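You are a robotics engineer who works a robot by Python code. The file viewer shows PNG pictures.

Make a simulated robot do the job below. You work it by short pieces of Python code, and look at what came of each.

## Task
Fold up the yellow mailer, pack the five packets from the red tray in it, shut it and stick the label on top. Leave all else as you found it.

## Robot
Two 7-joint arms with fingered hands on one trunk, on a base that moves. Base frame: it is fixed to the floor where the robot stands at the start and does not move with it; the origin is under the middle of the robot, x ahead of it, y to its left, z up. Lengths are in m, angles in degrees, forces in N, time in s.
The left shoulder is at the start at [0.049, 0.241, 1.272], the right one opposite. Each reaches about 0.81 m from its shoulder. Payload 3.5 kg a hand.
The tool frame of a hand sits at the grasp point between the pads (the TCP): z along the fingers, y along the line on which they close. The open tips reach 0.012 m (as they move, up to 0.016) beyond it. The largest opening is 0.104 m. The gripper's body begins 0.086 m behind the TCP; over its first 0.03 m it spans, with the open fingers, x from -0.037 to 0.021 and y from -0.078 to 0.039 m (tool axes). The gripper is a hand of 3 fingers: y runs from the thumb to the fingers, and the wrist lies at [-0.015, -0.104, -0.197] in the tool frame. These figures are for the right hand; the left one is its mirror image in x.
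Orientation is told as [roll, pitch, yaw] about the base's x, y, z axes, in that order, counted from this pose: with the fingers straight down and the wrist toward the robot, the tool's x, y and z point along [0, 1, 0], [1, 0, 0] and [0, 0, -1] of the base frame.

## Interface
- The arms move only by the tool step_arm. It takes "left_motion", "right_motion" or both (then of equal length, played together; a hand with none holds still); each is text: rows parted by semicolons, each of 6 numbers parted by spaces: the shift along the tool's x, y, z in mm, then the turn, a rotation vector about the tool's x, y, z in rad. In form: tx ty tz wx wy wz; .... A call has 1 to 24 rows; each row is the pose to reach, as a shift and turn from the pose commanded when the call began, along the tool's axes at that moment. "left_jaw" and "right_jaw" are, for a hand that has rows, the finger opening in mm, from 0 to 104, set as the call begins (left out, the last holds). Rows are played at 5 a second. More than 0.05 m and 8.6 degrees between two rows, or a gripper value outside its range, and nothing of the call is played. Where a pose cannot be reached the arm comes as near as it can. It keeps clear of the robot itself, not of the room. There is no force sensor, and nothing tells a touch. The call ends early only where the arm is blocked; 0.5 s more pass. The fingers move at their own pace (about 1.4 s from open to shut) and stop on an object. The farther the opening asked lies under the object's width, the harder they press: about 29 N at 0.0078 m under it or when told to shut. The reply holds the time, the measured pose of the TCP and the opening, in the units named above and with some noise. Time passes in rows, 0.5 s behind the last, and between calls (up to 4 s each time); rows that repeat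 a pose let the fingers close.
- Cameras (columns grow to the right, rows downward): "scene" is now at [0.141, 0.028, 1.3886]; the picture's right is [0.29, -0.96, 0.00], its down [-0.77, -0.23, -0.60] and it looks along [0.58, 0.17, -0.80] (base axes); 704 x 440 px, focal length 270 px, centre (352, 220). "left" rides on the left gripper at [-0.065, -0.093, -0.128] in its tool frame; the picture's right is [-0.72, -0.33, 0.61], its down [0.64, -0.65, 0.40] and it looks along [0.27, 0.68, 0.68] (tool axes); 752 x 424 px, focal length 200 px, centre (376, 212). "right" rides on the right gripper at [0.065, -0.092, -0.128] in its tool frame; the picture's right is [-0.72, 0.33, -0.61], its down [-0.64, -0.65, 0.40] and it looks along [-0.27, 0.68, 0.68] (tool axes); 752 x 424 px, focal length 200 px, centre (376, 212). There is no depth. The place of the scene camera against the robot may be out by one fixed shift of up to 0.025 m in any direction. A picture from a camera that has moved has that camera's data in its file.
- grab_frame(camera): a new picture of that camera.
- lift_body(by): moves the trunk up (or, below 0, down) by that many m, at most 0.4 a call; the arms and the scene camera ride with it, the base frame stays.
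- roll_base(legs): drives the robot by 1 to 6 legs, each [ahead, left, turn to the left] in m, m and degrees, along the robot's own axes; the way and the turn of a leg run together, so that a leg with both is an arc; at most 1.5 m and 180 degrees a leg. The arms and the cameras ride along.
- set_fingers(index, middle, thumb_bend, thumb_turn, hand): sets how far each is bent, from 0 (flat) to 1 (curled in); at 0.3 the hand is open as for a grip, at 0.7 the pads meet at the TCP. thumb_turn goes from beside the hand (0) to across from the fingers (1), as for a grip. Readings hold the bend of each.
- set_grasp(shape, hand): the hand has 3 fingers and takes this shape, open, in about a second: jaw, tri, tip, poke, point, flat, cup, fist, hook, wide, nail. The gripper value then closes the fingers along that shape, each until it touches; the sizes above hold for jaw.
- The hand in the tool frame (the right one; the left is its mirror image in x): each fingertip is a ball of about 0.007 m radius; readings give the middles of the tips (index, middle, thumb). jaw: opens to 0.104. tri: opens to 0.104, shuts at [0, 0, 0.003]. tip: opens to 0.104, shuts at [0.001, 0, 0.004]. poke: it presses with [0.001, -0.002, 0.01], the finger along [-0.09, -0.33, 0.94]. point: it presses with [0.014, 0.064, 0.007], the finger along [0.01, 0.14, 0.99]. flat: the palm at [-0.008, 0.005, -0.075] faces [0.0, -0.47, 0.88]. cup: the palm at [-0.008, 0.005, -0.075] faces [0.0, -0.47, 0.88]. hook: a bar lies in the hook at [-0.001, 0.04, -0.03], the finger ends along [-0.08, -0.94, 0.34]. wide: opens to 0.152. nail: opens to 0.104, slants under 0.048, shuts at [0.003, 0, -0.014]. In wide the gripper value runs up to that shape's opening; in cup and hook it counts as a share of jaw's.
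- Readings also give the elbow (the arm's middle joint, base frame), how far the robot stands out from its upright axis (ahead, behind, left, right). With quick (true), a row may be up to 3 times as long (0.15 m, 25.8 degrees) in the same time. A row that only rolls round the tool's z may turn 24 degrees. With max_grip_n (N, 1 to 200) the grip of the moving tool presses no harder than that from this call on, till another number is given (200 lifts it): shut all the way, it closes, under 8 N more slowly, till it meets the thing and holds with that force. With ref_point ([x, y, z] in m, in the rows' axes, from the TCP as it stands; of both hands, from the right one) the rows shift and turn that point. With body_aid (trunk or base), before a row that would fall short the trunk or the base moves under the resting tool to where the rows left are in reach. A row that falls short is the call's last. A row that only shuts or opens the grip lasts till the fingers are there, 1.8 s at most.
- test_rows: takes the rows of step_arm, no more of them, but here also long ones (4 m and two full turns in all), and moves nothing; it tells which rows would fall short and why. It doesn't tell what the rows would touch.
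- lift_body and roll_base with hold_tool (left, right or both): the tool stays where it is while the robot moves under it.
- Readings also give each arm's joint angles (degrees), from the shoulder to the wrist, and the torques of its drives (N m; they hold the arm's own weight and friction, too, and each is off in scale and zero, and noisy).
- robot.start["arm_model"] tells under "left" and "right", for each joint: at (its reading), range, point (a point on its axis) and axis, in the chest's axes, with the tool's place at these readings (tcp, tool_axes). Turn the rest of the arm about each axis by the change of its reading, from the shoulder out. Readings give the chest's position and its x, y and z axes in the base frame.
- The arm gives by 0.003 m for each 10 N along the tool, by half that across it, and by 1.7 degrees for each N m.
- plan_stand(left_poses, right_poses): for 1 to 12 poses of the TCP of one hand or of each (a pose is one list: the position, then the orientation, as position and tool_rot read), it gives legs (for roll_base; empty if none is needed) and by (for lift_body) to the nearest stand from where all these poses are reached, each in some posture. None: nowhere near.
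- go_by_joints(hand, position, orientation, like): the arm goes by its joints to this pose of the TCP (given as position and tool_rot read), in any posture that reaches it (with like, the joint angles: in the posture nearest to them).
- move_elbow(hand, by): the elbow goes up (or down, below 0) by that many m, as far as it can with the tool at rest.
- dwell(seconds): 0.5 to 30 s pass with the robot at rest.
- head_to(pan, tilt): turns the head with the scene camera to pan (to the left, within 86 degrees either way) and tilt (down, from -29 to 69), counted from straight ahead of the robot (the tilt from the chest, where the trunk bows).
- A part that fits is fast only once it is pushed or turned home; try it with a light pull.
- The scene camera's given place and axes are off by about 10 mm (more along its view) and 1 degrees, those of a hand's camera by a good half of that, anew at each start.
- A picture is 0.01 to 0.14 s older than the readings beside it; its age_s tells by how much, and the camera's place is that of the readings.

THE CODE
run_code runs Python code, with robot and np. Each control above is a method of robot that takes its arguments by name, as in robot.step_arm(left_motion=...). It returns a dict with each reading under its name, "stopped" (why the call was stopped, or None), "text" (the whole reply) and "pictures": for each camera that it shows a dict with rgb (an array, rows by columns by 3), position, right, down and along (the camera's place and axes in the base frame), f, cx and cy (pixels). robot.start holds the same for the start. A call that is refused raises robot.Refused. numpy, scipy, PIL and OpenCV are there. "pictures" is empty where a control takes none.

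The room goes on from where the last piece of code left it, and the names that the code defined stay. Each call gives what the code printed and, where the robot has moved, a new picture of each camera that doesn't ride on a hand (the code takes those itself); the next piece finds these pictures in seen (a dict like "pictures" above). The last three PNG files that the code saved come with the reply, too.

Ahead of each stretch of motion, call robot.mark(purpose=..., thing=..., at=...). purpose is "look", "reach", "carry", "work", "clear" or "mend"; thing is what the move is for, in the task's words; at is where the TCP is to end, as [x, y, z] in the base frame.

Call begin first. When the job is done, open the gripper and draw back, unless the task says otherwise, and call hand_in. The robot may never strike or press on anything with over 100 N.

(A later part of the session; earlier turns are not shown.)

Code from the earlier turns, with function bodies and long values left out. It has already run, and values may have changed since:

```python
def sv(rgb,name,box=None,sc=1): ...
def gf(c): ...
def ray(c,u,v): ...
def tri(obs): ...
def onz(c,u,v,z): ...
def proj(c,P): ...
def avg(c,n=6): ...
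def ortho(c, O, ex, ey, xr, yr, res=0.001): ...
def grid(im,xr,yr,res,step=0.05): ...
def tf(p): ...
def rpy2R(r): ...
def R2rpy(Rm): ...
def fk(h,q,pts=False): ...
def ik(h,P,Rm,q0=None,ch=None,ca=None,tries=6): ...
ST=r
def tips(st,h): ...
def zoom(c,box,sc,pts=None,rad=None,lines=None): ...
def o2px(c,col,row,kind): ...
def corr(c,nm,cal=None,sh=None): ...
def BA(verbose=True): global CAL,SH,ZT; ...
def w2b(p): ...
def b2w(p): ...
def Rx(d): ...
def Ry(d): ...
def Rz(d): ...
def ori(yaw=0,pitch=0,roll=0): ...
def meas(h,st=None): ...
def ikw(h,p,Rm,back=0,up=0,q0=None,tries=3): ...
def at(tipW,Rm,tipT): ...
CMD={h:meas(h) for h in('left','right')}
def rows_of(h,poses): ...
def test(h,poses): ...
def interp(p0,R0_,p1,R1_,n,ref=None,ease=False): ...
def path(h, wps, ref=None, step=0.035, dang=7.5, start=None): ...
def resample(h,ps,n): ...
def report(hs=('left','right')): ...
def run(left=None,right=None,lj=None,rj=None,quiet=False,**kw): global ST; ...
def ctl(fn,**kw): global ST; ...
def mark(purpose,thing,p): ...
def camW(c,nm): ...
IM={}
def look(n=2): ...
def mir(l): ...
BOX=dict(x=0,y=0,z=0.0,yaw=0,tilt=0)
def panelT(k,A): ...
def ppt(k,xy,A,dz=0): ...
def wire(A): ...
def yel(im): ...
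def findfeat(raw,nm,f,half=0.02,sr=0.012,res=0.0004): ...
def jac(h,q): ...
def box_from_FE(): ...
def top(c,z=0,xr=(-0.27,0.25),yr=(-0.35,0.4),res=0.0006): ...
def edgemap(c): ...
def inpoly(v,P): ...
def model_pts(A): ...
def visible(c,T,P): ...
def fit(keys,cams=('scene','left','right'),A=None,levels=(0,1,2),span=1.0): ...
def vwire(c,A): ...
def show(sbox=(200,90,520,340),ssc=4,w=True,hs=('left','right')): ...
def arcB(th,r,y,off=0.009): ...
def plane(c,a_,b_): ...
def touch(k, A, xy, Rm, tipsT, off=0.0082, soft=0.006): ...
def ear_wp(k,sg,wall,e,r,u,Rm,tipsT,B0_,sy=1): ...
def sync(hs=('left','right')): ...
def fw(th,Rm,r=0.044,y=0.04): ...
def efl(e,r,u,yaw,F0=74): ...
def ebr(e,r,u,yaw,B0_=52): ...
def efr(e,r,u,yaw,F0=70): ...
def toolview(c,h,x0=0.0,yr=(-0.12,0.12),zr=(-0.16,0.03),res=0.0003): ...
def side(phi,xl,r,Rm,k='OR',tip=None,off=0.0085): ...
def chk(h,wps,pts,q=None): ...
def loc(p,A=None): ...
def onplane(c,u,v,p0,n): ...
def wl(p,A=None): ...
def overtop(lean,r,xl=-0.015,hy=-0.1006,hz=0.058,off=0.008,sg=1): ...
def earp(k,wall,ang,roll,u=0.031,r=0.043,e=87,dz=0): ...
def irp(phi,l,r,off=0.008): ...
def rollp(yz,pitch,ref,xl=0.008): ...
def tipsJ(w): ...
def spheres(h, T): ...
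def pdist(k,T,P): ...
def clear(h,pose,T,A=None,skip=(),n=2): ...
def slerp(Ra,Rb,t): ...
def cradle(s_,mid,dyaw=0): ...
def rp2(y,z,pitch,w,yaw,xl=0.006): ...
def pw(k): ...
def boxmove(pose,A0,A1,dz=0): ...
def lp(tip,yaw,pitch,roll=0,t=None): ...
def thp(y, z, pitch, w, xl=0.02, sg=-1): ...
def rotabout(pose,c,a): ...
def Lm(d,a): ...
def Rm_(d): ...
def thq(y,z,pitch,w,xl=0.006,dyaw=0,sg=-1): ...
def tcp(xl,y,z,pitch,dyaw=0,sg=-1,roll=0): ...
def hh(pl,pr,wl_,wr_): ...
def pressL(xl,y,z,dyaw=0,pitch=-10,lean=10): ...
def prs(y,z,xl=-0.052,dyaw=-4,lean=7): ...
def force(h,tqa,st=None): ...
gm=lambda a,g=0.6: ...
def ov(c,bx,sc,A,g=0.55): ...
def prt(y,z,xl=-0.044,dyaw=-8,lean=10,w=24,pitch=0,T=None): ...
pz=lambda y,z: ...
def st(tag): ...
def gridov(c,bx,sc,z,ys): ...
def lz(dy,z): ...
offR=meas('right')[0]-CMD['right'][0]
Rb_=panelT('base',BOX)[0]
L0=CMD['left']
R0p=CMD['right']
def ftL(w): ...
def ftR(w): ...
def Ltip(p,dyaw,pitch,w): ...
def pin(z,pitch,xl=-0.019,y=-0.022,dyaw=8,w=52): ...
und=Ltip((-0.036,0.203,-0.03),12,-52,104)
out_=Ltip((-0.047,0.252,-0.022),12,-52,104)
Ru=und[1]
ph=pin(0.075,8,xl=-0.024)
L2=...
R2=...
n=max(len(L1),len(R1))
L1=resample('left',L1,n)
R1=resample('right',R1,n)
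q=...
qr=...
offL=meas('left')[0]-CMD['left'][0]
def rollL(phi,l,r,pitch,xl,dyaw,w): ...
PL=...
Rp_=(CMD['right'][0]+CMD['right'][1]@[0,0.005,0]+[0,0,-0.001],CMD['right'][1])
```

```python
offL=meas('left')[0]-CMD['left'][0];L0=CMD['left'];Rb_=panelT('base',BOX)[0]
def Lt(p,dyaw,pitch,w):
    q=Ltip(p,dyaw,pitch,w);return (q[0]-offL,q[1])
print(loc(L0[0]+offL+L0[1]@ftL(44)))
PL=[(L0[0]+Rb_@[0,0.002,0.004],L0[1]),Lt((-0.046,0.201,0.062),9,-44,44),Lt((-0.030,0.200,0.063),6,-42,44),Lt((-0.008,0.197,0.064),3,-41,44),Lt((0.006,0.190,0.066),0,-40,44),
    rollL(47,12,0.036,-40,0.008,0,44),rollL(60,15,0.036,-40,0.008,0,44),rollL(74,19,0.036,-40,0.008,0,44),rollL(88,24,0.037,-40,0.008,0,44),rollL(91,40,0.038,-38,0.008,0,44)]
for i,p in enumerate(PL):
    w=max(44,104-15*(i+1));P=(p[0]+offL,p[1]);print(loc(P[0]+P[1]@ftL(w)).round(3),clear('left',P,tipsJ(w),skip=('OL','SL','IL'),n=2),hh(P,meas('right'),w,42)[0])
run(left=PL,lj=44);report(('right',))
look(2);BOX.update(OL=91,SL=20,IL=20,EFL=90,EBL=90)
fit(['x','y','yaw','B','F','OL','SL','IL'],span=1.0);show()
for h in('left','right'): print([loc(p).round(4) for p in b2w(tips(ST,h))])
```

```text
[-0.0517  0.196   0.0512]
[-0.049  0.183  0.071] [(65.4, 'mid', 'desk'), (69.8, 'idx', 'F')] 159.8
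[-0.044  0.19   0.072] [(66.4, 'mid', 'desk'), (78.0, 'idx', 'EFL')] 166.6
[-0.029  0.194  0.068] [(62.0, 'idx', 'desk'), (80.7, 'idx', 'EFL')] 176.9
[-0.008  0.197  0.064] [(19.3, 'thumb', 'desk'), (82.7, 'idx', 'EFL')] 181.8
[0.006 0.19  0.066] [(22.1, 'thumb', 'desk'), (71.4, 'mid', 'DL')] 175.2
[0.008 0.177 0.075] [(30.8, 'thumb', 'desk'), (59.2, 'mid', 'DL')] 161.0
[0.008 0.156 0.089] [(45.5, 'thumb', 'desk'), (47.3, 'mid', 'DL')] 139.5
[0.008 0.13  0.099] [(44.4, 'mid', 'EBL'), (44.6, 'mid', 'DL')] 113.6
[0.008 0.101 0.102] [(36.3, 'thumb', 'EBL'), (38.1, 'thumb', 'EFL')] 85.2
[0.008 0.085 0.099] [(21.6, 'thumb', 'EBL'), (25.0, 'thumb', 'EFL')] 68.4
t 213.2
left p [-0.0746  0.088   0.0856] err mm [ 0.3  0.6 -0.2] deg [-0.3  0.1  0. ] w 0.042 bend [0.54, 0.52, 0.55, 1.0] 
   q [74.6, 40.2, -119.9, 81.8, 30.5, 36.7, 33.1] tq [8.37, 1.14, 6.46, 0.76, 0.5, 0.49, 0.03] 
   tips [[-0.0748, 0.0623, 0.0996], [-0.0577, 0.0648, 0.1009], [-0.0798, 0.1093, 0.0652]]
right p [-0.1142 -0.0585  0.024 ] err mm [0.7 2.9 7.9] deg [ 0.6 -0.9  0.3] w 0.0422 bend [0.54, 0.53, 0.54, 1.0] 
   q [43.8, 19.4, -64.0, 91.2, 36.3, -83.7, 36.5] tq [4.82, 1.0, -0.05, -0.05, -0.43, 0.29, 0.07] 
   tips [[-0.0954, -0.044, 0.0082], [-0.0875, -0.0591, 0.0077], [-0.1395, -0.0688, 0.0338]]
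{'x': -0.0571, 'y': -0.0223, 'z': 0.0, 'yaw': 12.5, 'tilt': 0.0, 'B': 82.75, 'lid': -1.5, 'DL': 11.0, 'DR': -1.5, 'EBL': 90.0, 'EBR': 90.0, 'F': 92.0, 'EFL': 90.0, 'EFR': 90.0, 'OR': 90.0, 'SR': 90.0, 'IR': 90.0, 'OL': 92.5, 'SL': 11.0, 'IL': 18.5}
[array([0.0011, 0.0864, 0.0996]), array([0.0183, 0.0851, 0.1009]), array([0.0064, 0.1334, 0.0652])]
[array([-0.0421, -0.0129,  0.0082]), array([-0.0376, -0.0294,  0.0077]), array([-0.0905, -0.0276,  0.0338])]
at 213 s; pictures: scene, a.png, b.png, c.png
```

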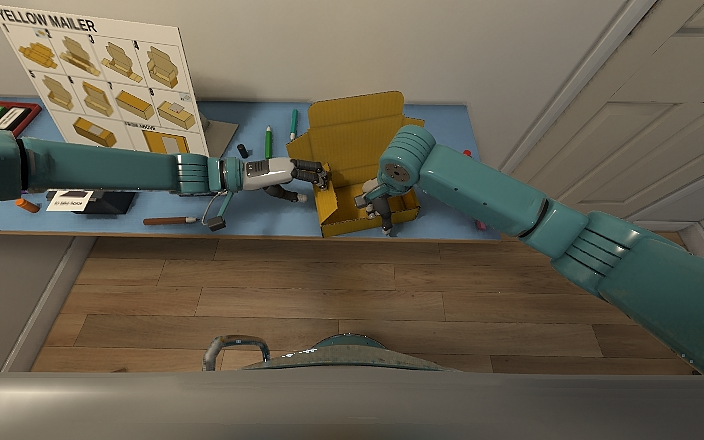

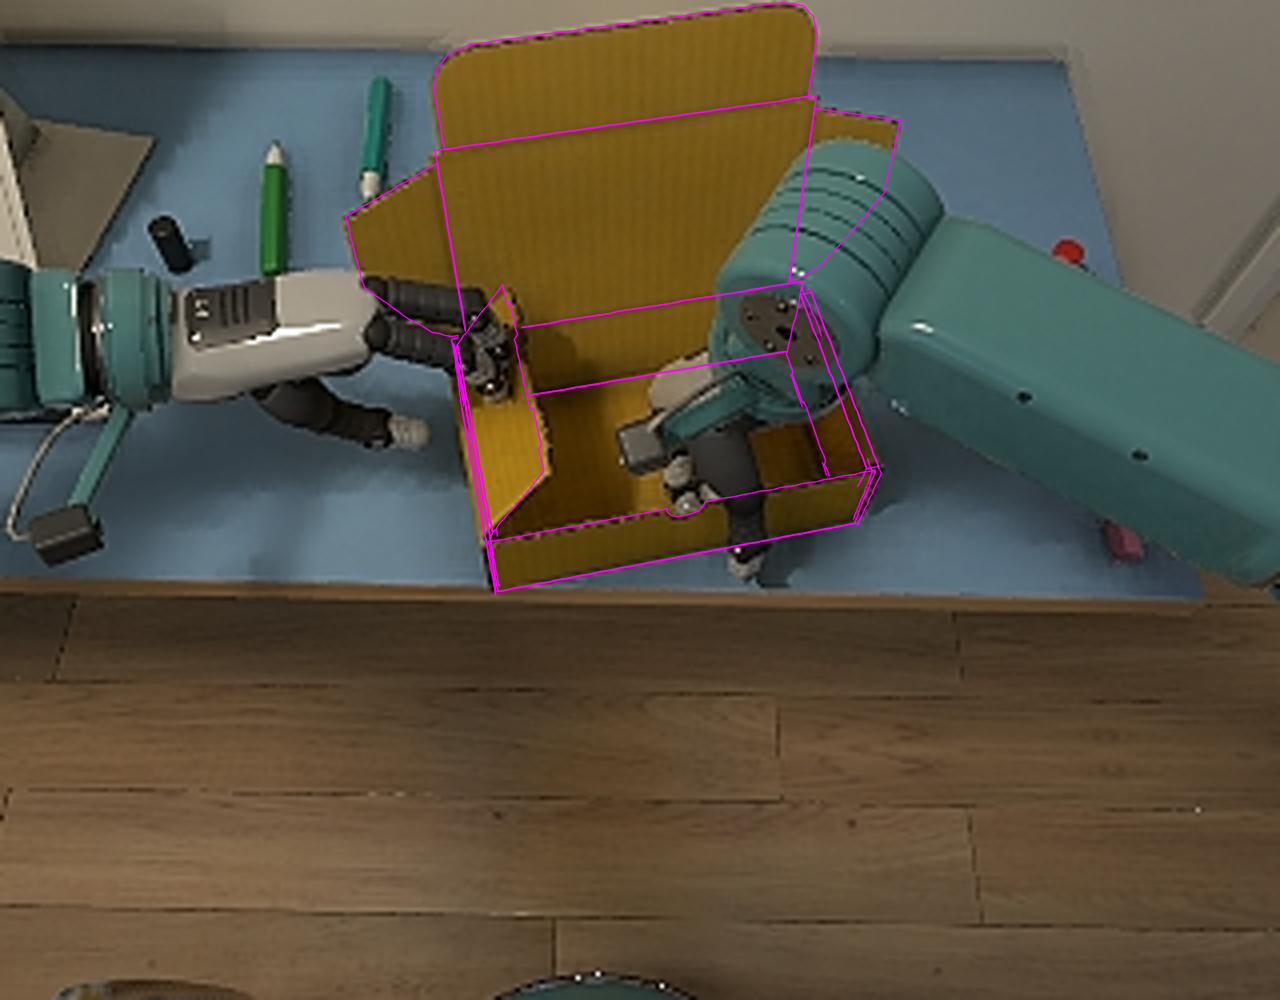

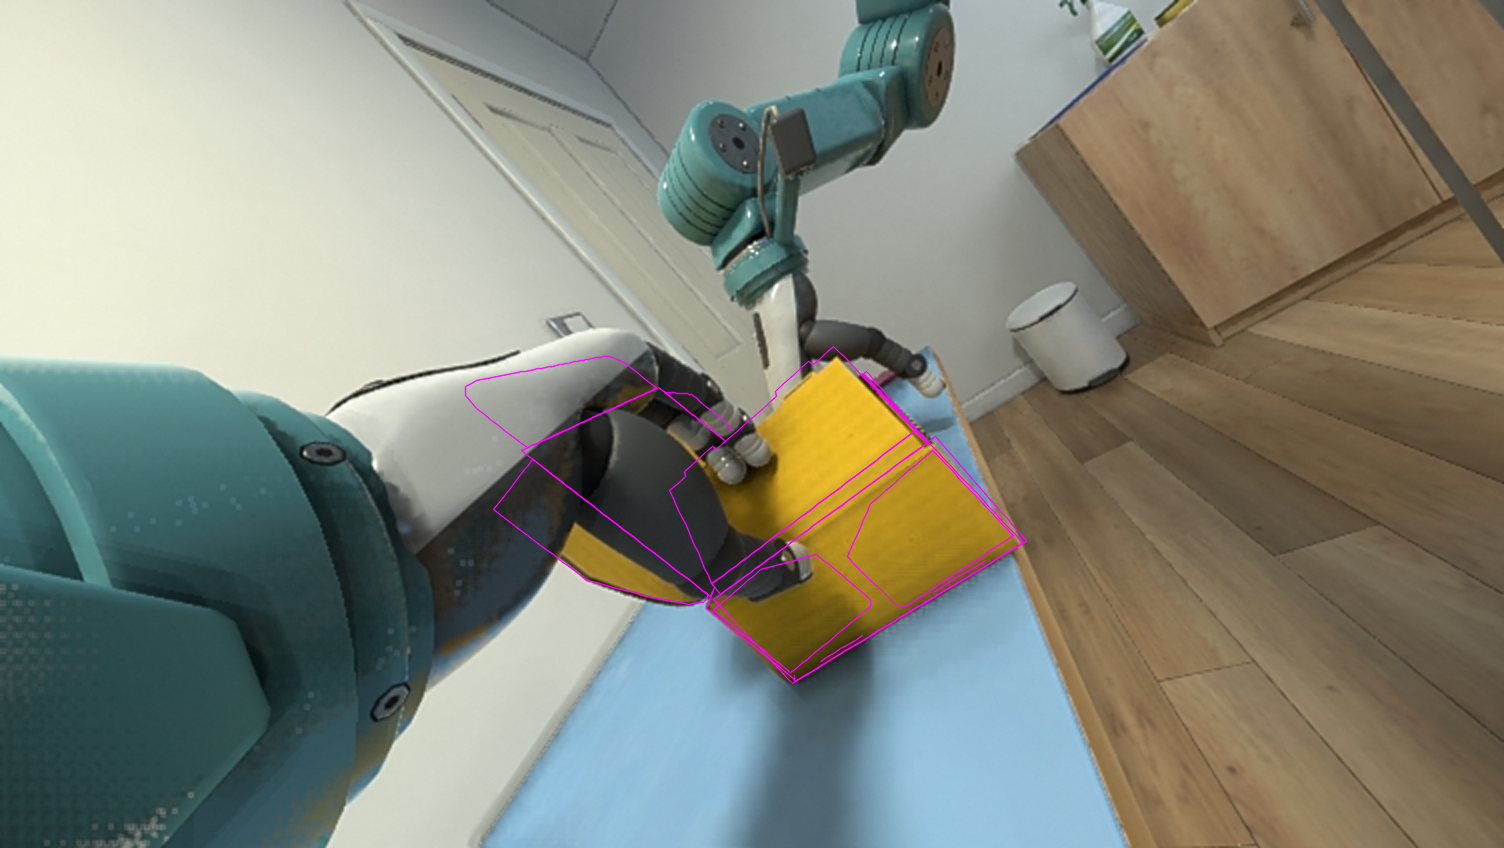

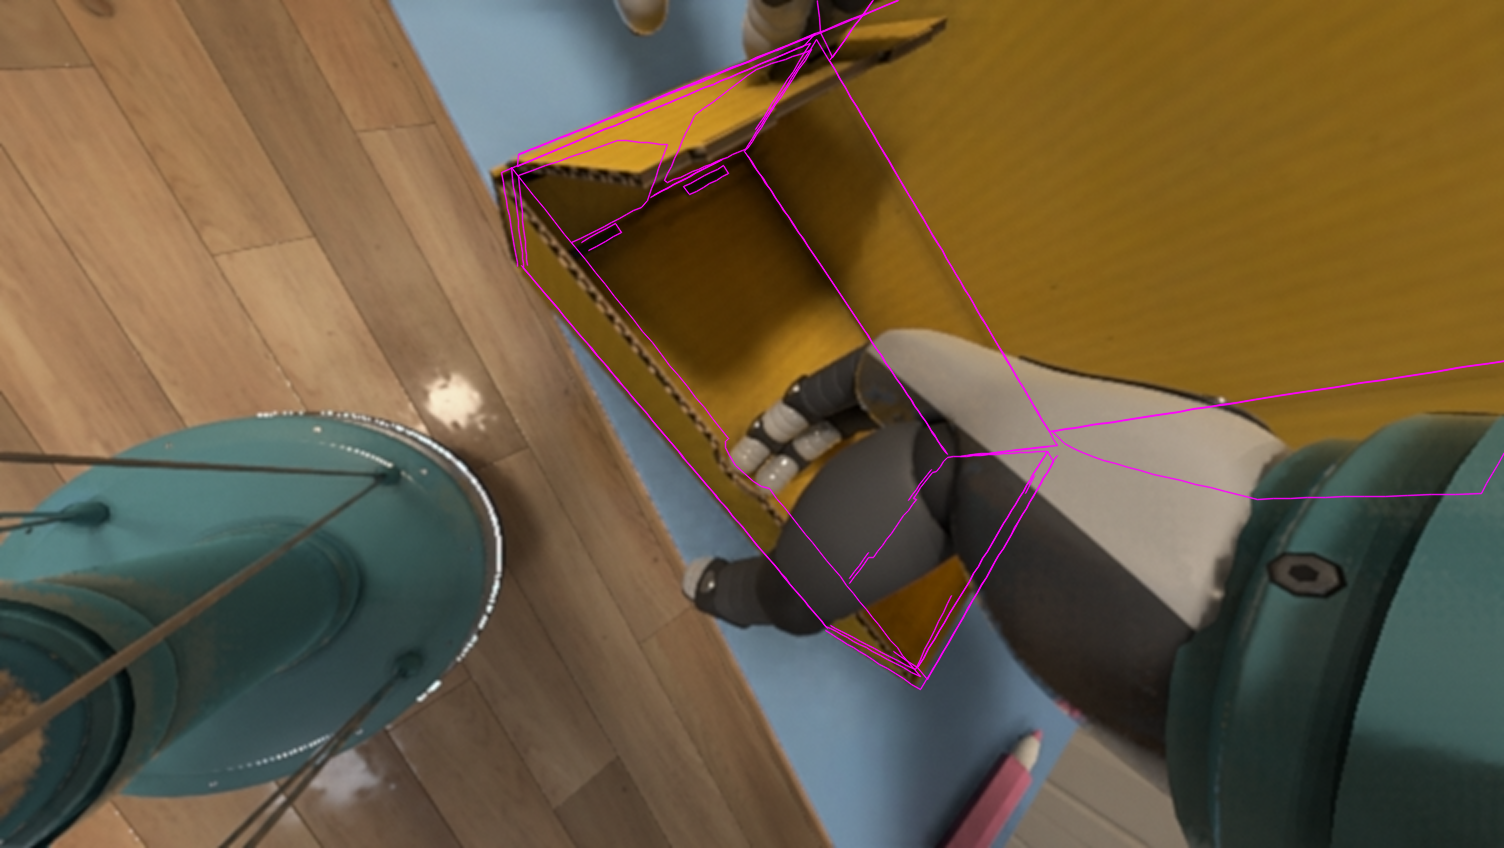

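```python
offL=meas('left')[0]-CMD['left'][0]
def thL(y,z,pitch,w,xl=0.006):
    p=thq(y,z,pitch,w,xl,0,1);return (p[0]-offL,p[1])
PL=[rollL(91,56,0.037,-36,0.008,0,40),rollL(91,72,0.037,-34,0.008,0,38),rollL(91,87,0.037,-32,0.008,0,38),thL(0.114,0.039,-27,38),thL(0.114,0.037,-21,38),thL(0.114,0.035,-15,38),thL(0.114,0.032,-8,38)]
for p in PL:
    P=(p[0]+offL,p[1]);print(loc(P[0]+P[1]@ftL(38)).round(3),loc(P[0]+P[1]@tipsJ(38)[2]).round(3),clear('left',P,tipsJ(38),skip=('OL','SL','IL','EFL','EBL'),n=1),hh(P,meas('right'),38,42))
mark('work','left inner wall of the mailer',PL[-1][0])
run(left=PL,lj=38,max_grip_n=15);report(('right',))
look(2);BOX.update(OL=90,SL=60,IL=68,F=89)
fit(['x','y','yaw','B','F','OL','SL','IL'],span=0.8);show()
for h in('left','right'): print([loc(p).round(4) for p in b2w(tips(ST,h))])
```

```text
[0.008 0.077 0.091] [0.006 0.12  0.059] [(43.4, 'palm', 'DL')] (59.7, 'idx', 'palm')
[0.008 0.069 0.082] [0.006 0.113 0.053] [(40.3, 'palm', 'DL')] (53.0, 'idx', 'palm')
[0.008 0.064 0.073] [0.005 0.109 0.044] [(37.1, 'thumb', 'base')] (51.3, 'idx', 'palm')
[0.008 0.066 0.062] [0.006 0.113 0.038] [(31.3, 'thumb', 'base')] (54.7, 'idx', 'idx')
[0.008 0.064 0.055] [0.006 0.113 0.036] [(29.3, 'thumb', 'base')] (51.3, 'mid', 'palm')
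[0.008 0.062 0.048] [0.006 0.113 0.034] [(27.3, 'thumb', 'base')] (47.2, 'mid', 'palm')
[0.008 0.061 0.038] [0.006 0.113 0.031] [(24.3, 'thumb', 'base')] (42.9, 'mid', 'palm')
t 215.1
left p [-0.0709  0.0642  0.0399] err mm [-0.3  0.1  1. ] deg [-0.2  0.1 -0.2] w 0.0386 bend [0.56, 0.55, 0.55, 1.0] 
   q [92.1, 21.0, -140.1, 84.6, 29.7, 11.8, 52.3] tq [9.69, 0.01, 4.56, -1.47, 0.12, 0.19, 0.07] 
   tips [[-0.072, 0.0382, 0.0393], [-0.0547, 0.0395, 0.0397], [-0.0767, 0.0888, 0.0327]]
right p [-0.1132 -0.0596  0.0242] err mm [1.7 1.7 8.1] deg [ 0.7 -0.8 -0. ] w 0.042 bend [0.54, 0.53, 0.54, 1.0] 
   q [43.8, 19.5, -63.9, 91.2, 36.2, -83.8, 36.5] tq [4.02, -0.13, -0.65, 1.0, 0.11, 0.62, 0.12] 
   tips [[-0.0943, -0.0452, 0.0084], [-0.0875, -0.0596, 0.008], [-0.1386, -0.0698, 0.034]]
{'x': -0.0538, 'y': -0.0223, 'z': 0.0, 'yaw': 12.325, 'tilt': 0.0, 'B': 85.15, 'lid': -1.5, 'DL': 11.0, 'DR': -1.5, 'EBL': 90.0, 'EBR': 90.0, 'F': 91.85, 'EFL': 90.0, 'EFR': 90.0, 'OR': 90.0, 'SR': 90.0, 'IR': 90.0, 'OL': 92.4, 'SL': 59.1, 'IL': 68.0}
[array([-0.0048,  0.063 ,  0.0393]), array([0.0124, 0.0606, 0.0397]), array([0.0014, 0.1134, 0.0327])]
[array([-0.0445, -0.0138,  0.0084]), array([-0.0409, -0.0293,  0.008 ]), array([-0.0929, -0.0283,  0.034 ])]
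at 215 s; pictures: scene, a.png, b.png, c.png
```

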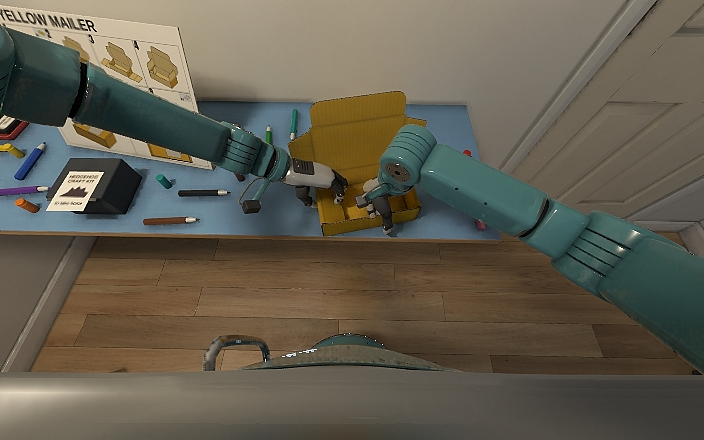

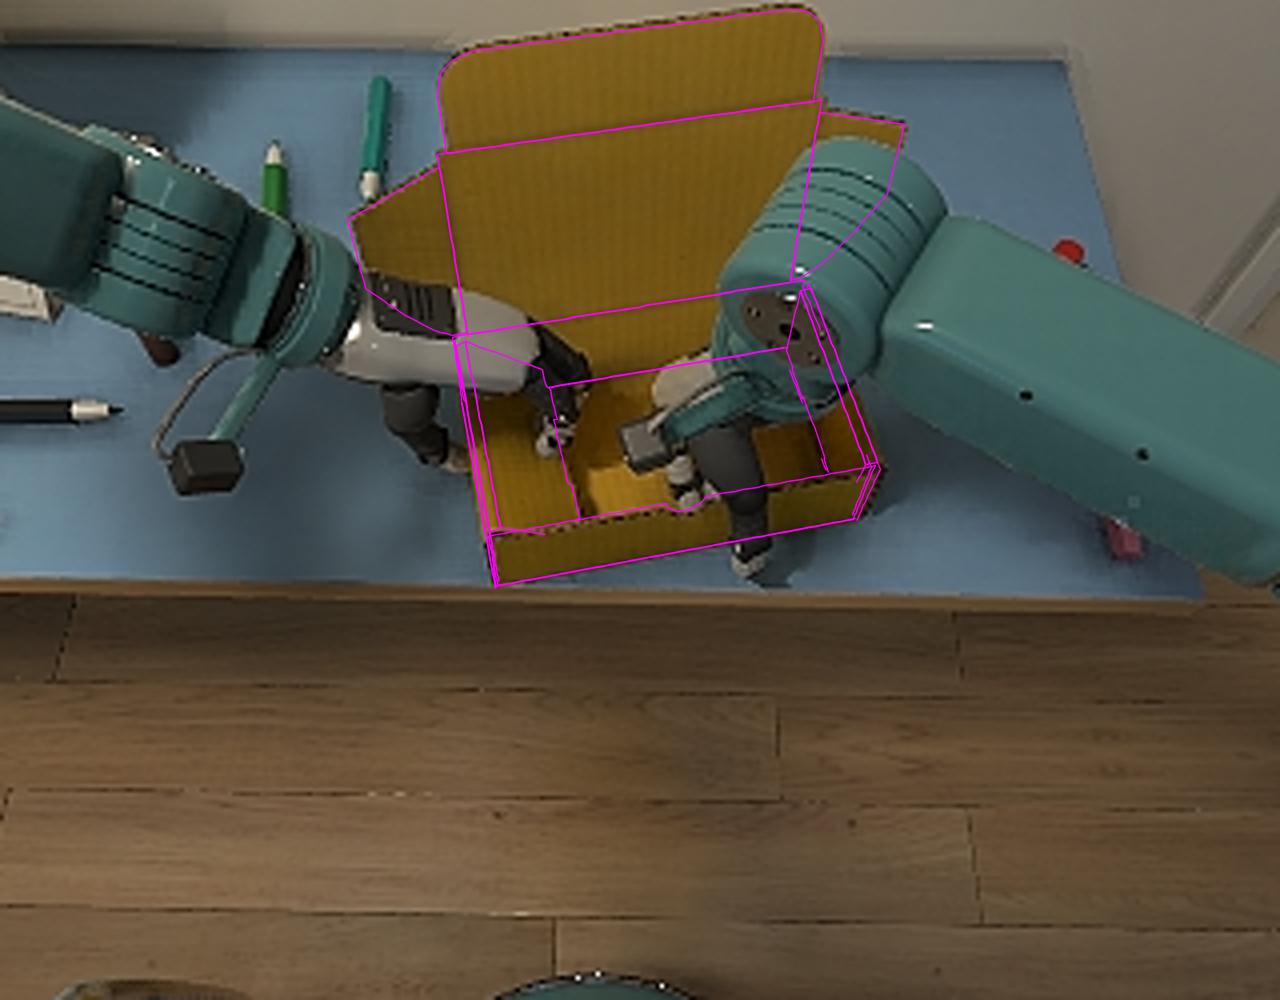

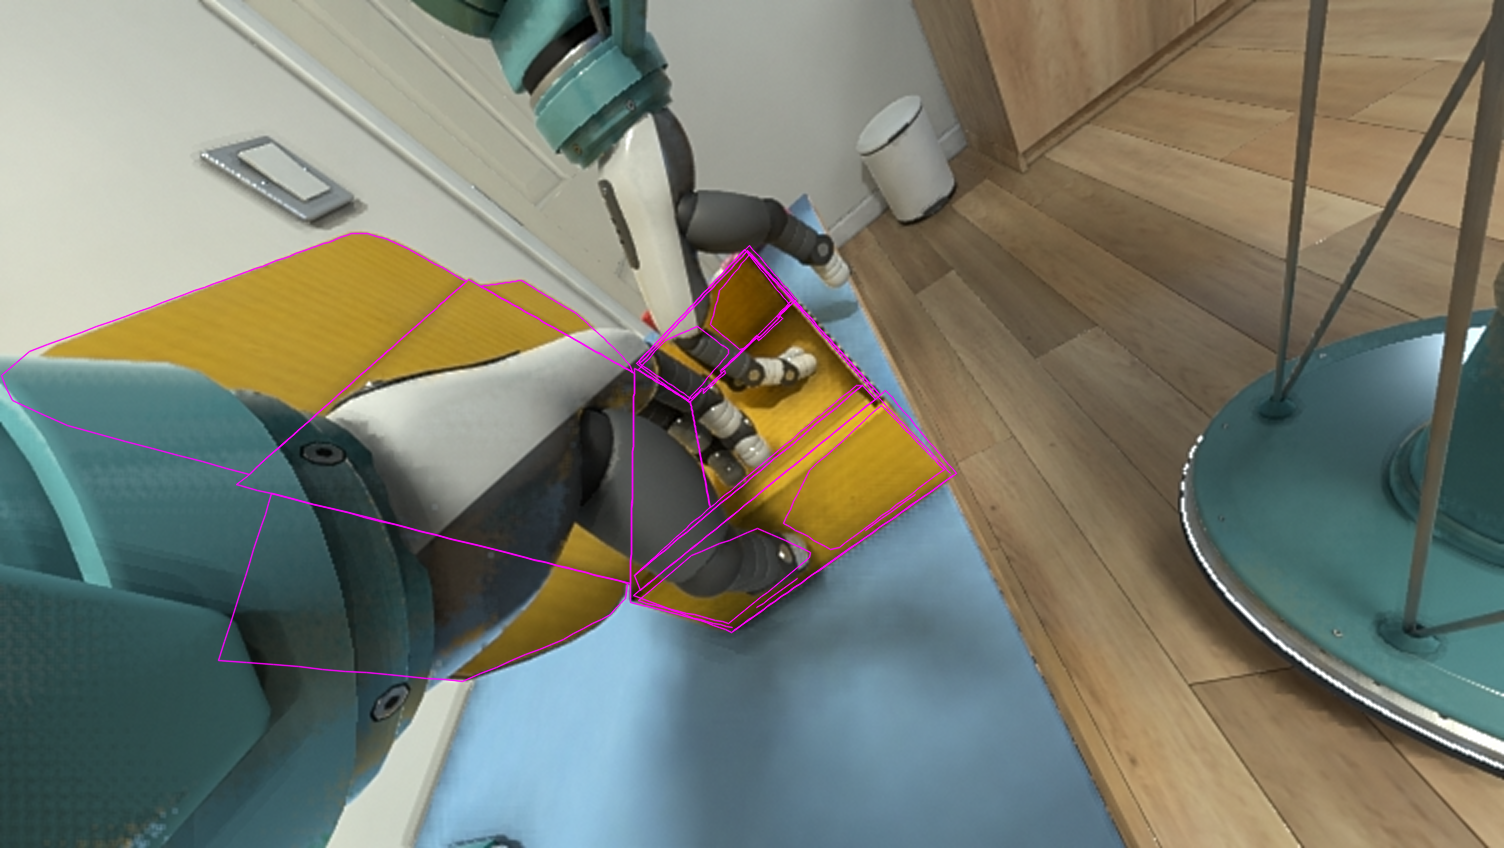

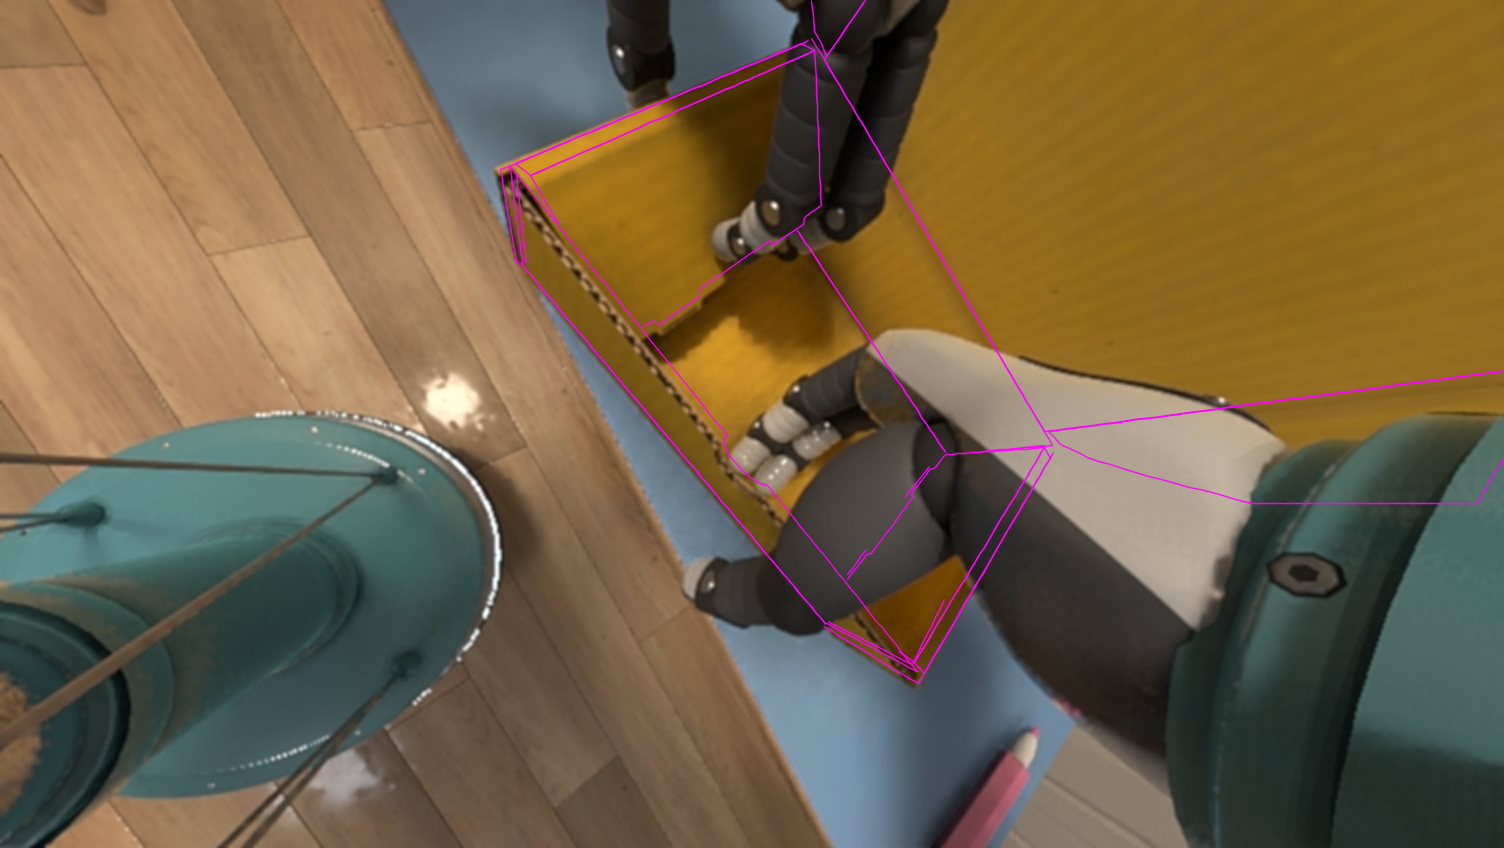

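```python
print(b2w(ST['left_elbow']));BOX.update(F=88.5,x=-0.0555)
offL=meas('left')[0]-CMD['left'][0]
def tL(xl,y,z,pitch): 
    p=tcp(xl,y,z,pitch,0,1);return (p[0]-offL,p[1])
print(loc(meas('left')[0]))
PL=[tL(0.0045,0.092,0.034,-5),tL(0.005,0.099,0.028,-2),tL(0.005,0.1035,0.023,0),tL(0.005,0.104,0.022,0)]
r=test('left',PL)
if 'every row' in r['text']:
    run(left=PL,lj=0,max_grip_n=17);report(('right',));print(b2w(ST['left_elbow']))
    look(3);BOX.update(OL=90,SL=65,IL=115)
    fit(['x','y','yaw','B'],span=0.6)
    for h in('left','right'): print([loc(p).round(4) for p in b2w(tips(ST,h))])
    print(ST['left_fingertips'])
    sv(gm(zoom(IM['right'],(230,0,450,170),6)),'a.png');sv(zoom(IM['left'],(150,0,752,424),2.4,lines=vwire(IM['left'],BOX)),'b.png')
```

```text
[-0.1914  0.3414  0.4356]
[0.0034 0.0877 0.0399]
every row is in reach
left fingertips at the last pose, as now bent (base frame): [[0.546, 0.108, 0.819], [0.562, 0.114, 0.819], [0.526, 0.155, 0.82]]
t 216.6
left p [-0.0724  0.0771  0.0222] err mm [ 0.1 -3.2  1.2] deg [-0.3  0.1 -0. ] w 0.0286 bend [0.6, 0.6, 0.61, 1.0] 
   q [94.9, 14.2, -147.6, 82.5, 27.3, 10.5, 61.5] tq [8.35, 1.28, -0.45, -0.68, -0.36, -0.12, 0.03] 
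   tips [[-0.0741, 0.0564, 0.0199], [-0.0569, 0.0586, 0.0194], [-0.0766, 0.0903, 0.0202]]
right p [-0.113  -0.06    0.0242] err mm [1.9 1.3 8.1] deg [ 0.6 -0.8 -0. ] w 0.0419 bend [0.54, 0.53, 0.54, 1.0] 
   q [43.8, 19.5, -63.9, 91.3, 36.2, -83.8, 36.6] tq [4.01, -0.42, -0.66, 0.48, 0.01, 0.53, 0.07] 
   tips [[-0.0942, -0.0456, 0.0084], [-0.0873, -0.06, 0.008], [-0.1384, -0.0702, 0.034]]
[-0.1802  0.3089  0.4444]
{'x': -0.0536, 'y': -0.023, 'z': 0.0, 'yaw': 12.22, 'tilt': 0.0, 'B': 85.9, 'lid': -1.5, 'DL': 11.0, 'DR': -1.5, 'EBL': 90.0, 'EBR': 90.0, 'F': 88.5, 'EFL': 90.0, 'EFR': 90.0, 'OR': 90.0, 'SR': 90.0, 'IR': 90.0, 'OL': 90.0, 'SL': 65.0, 'IL': 115.0}
[array([-0.0032,  0.082 ,  0.0199]), array([0.0141, 0.0804, 0.0194]), array([0.0015, 0.1156, 0.0202])]
[array([-0.0444, -0.0135,  0.0084]), array([-0.0408, -0.029 ,  0.008 ]), array([-0.0929, -0.0282,  0.034 ])]
[[-0.0061, 0.0198, 0.0024], [0.0112, 0.0214, 0.0029], [-0.0013, -0.0138, 0.0019]]
at 217 s; pictures: scene, a.png, b.png
```

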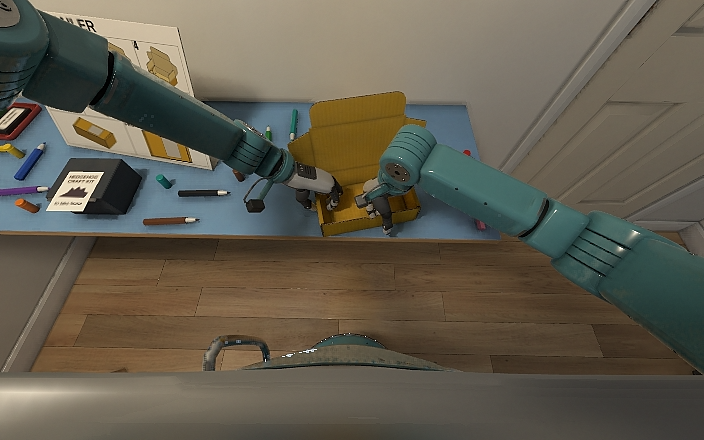

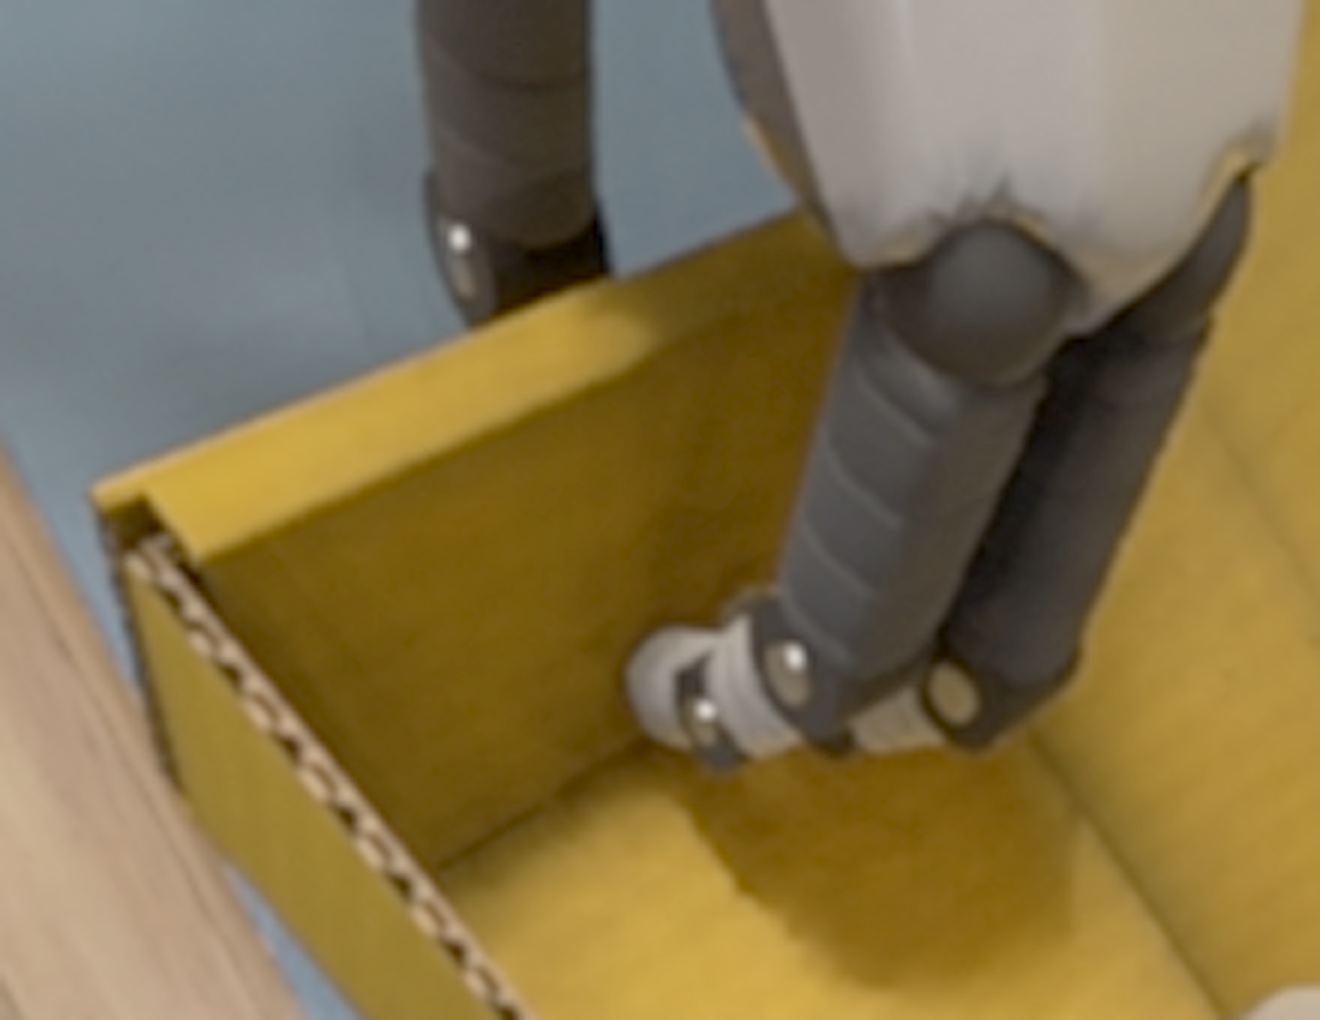

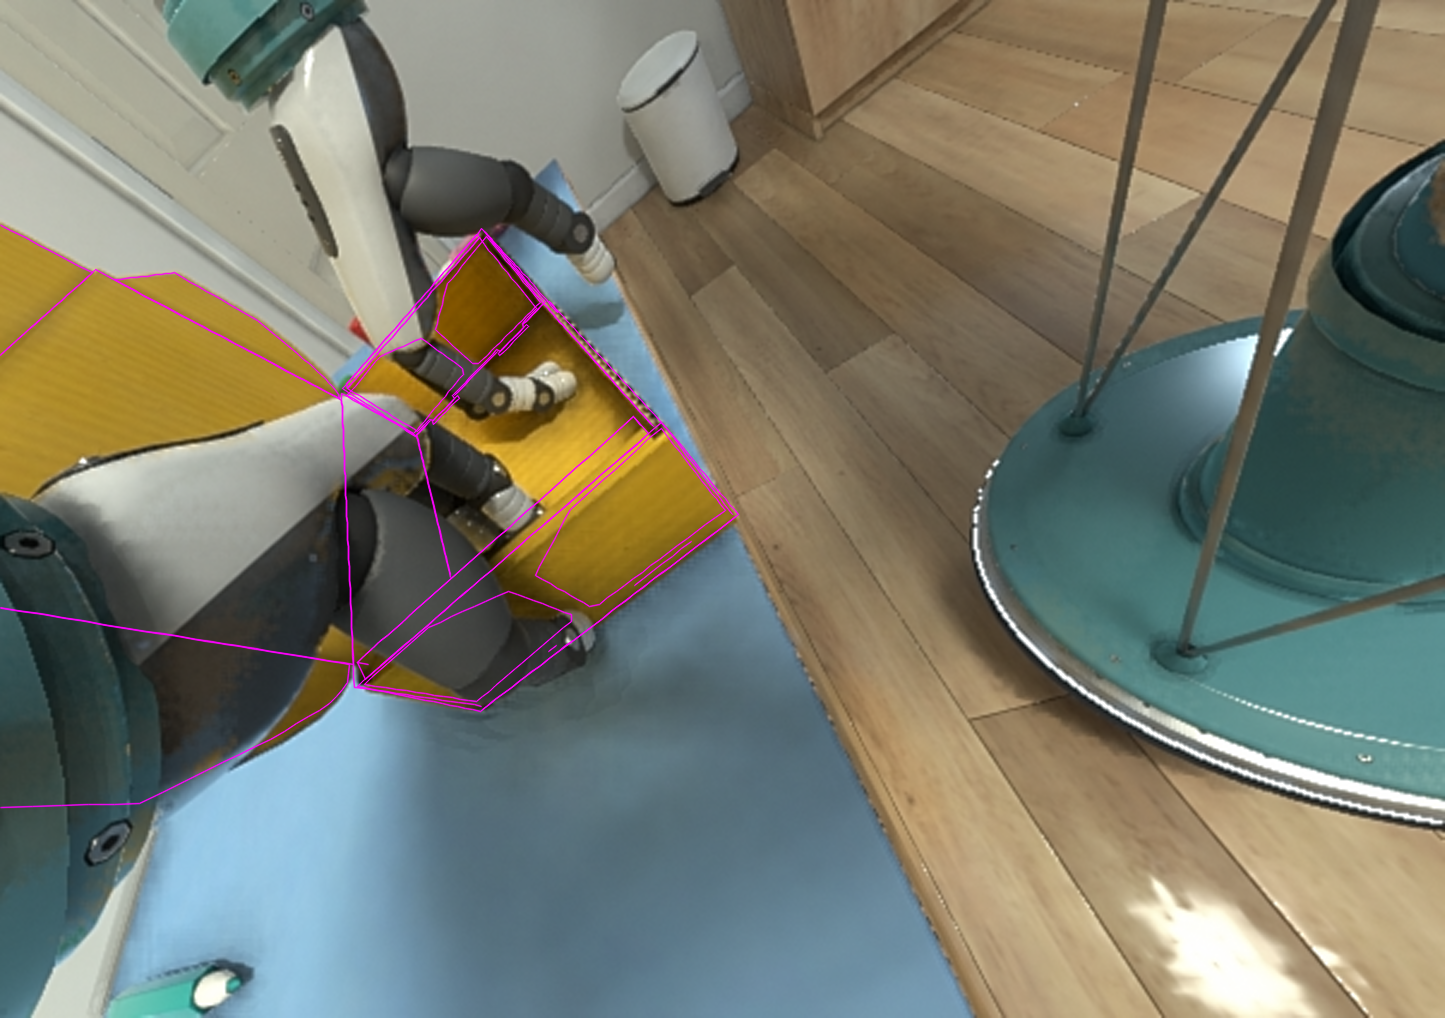

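```python
run(left=[CMD['left']]*2,lj=0,max_grip_n=26);report(('right',))
look(3)
for h in('left','right'): print([loc(p).round(4) for p in b2w(tips(ST,h))])
print(ST['left_fingertips'])
sv(gm(zoom(IM['right'],(230,0,450,170),6)),'a.png');sv(zoom(IM['left'],(250,80,550,330),4,lines=vwire(IM['left'],BOX)),'b.png')
```

```text
t 217.5
left p [-0.0726  0.0771  0.0224] err mm [-0.1 -3.2  1.4] deg [-0.3  0.1 -0. ] w 0.0248 bend [0.61, 0.61, 0.62, 1.0] 
   q [94.9, 14.2, -147.6, 82.5, 27.2, 10.6, 61.5] tq [7.86, 2.06, -0.04, -1.06, -0.26, -0.18, -0.03] 
   tips [[-0.0746, 0.0577, 0.0196], [-0.0576, 0.0601, 0.0198], [-0.0752, 0.0899, 0.0213]]
right p [-0.1133 -0.0595  0.0242] err mm [1.6 1.8 8.1] deg [ 0.6 -0.8  0.1] w 0.042 bend [0.54, 0.53, 0.54, 1.0] 
   q [43.8, 19.5, -63.9, 91.2, 36.2, -83.7, 36.5] tq [4.15, 0.24, -0.64, 0.51, -0.01, 0.47, 0.09] 
   tips [[-0.0944, -0.0451, 0.0084], [-0.0876, -0.0594, 0.008], [-0.1386, -0.0697, 0.034]]
[array([-0.0035,  0.0833,  0.0196]), array([0.0136, 0.0821, 0.0198]), array([0.0028, 0.1149, 0.0213])]
[array([-0.0446, -0.0129,  0.0084]), array([-0.0409, -0.0284,  0.008 ]), array([-0.093 , -0.0277,  0.034 ])]
[[-0.0061, 0.0185, 0.0029], [0.011, 0.0197, 0.0027], [0.0002, -0.0131, 0.001]]
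at 218 s; pictures: scene, a.png, b.png
```

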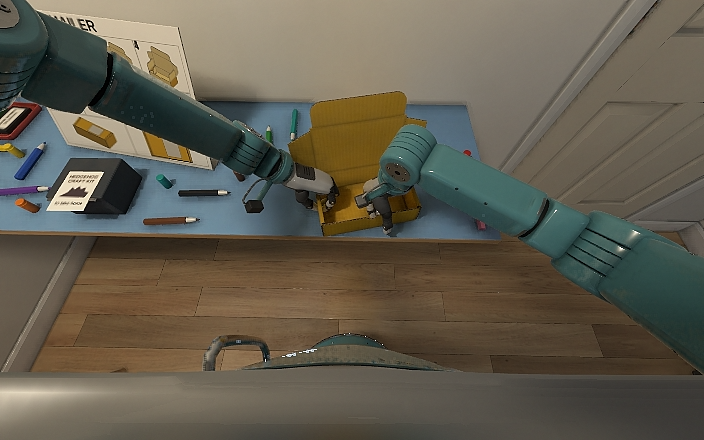

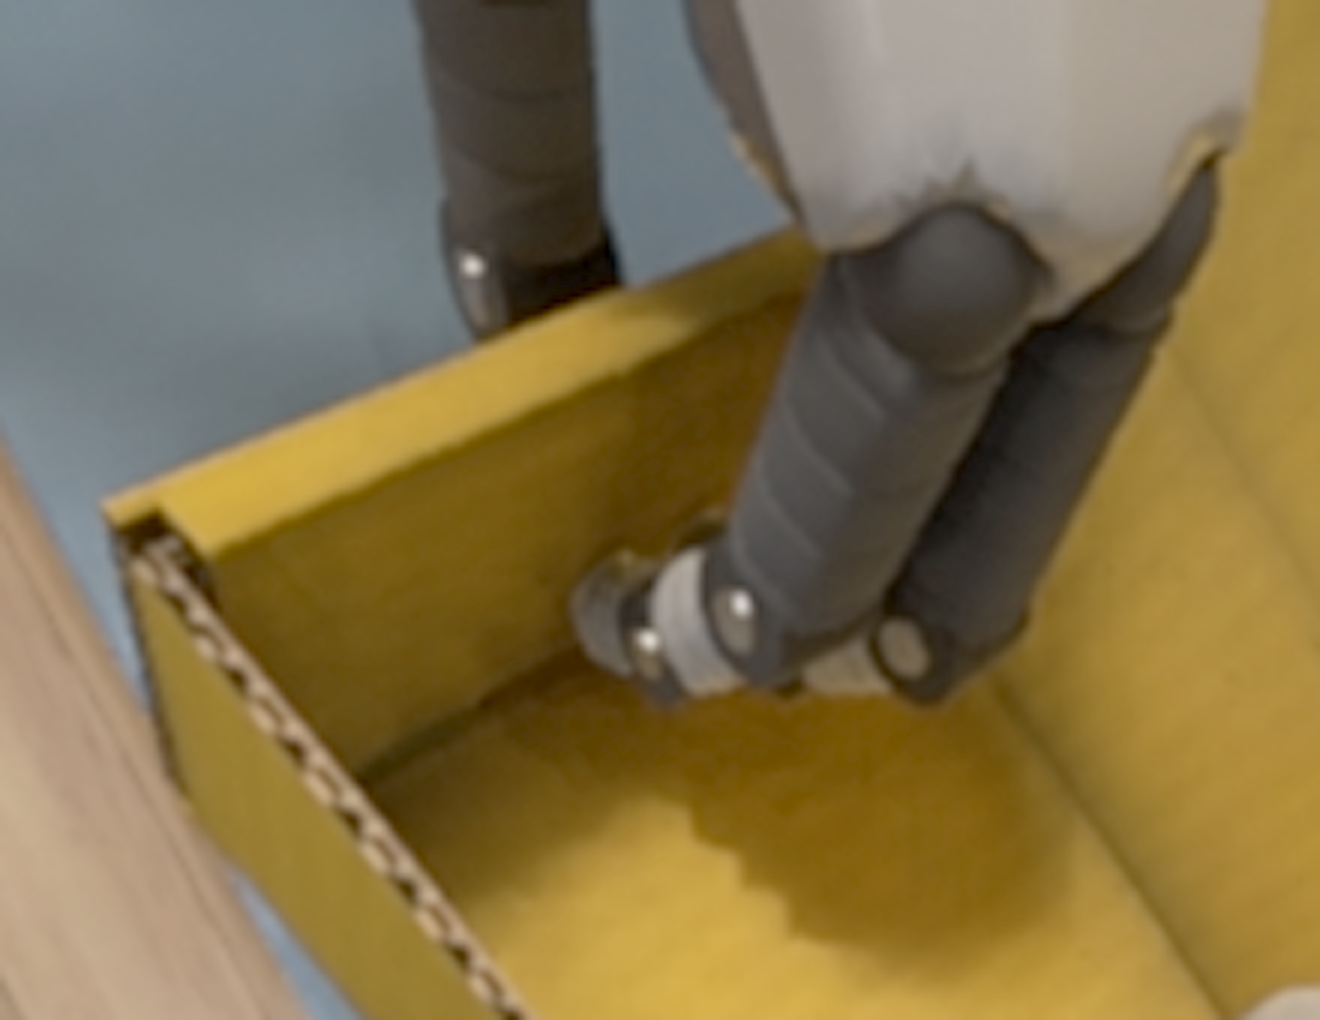

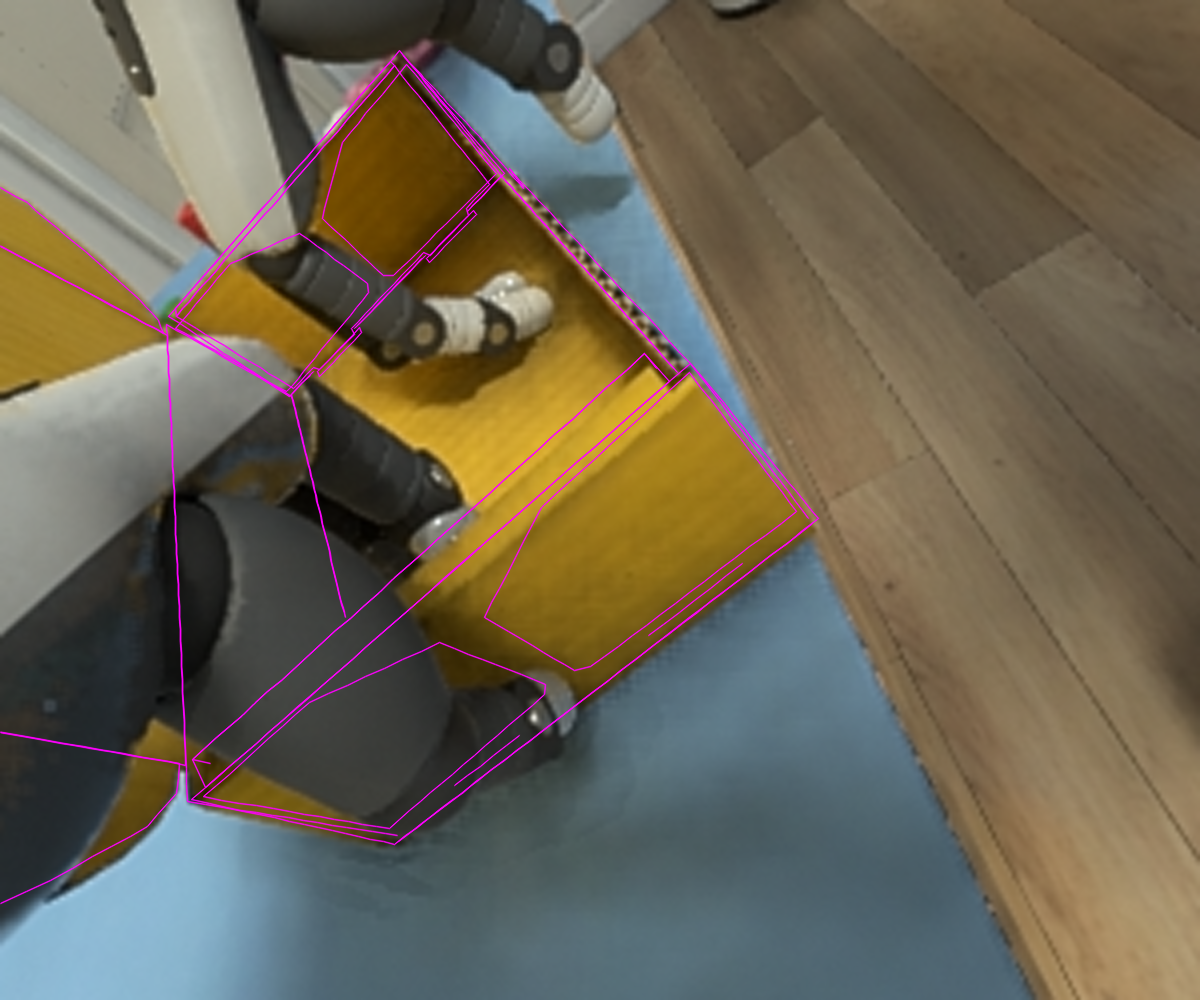

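```python
import inspect
print(BOX)
report(['left','right'])
```

```text
{'x': -0.0536, 'y': np.float64(-0.022999255916626715), 'z': 0.0, 'yaw': 12.220000000000004, 'tilt': 0, 'B': 85.9, 'lid': -1.5, 'DL': 11, 'DR': -1.5, 'EBL': 90, 'EBR': 90, 'F': 88.5, 'EFL': 90, 'EFR': 90, 'OR': 90.0, 'SR': 90, 'IR': 90, 'OL': 90, 'SL': 65, 'IL': 115}
left p [-0.0726  0.0771  0.0224] err mm [-0.1 -3.2  1.4] deg [-0.3  0.1 -0. ] w 0.0248 bend [0.61, 0.61, 0.62, 1.0] 
   q [94.9, 14.2, -147.6, 82.5, 27.2, 10.6, 61.5] tq [7.86, 2.06, -0.04, -1.06, -0.26, -0.18, -0.03] 
   tips [[-0.0746, 0.0577, 0.0196], [-0.0576, 0.0601, 0.0198], [-0.0752, 0.0899, 0.0213]]
right p [-0.1133 -0.0595  0.0242] err mm [1.6 1.8 8.1] deg [ 0.6 -0.8  0.1] w 0.042 bend [0.54, 0.53, 0.54, 1.0] 
   q [43.8, 19.5, -63.9, 91.2, 36.2, -83.7, 36.5] tq [4.15, 0.24, -0.64, 0.51, -0.01, 0.47, 0.09] 
   tips [[-0.0944, -0.0451, 0.0084], [-0.0876, -0.0594, 0.008], [-0.1386, -0.0697, 0.034]]
at 218 s; pictures: none, as the robot has not moved
```

```python
look(2); show(w=False)
print(ST.keys())
```

```text
dict_keys(['stopped', 'text', 't', 'left_position', 'left_tool_rot', 'left_gripper_width', 'left_shape', 'left_bend', 'left_fingertips', 'left_joint angles', 'left_joint torques', 'left_elbow', 'right_position', 'right_tool_rot', 'right_gripper_width', 'right_shape', 'right_bend', 'right_fingertips', 'right_joint angles', 'right_joint torques', 'right_elbow', "left joints allow a turn about the tool's z of", 'trunk travel left (down, up)', 'robot x, y, heading', 'stands out', 'chest position', 'chest axes', 'head pan, tilt', 'pictures'])
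at 218 s; pictures: a.png, b.png, c.png
```

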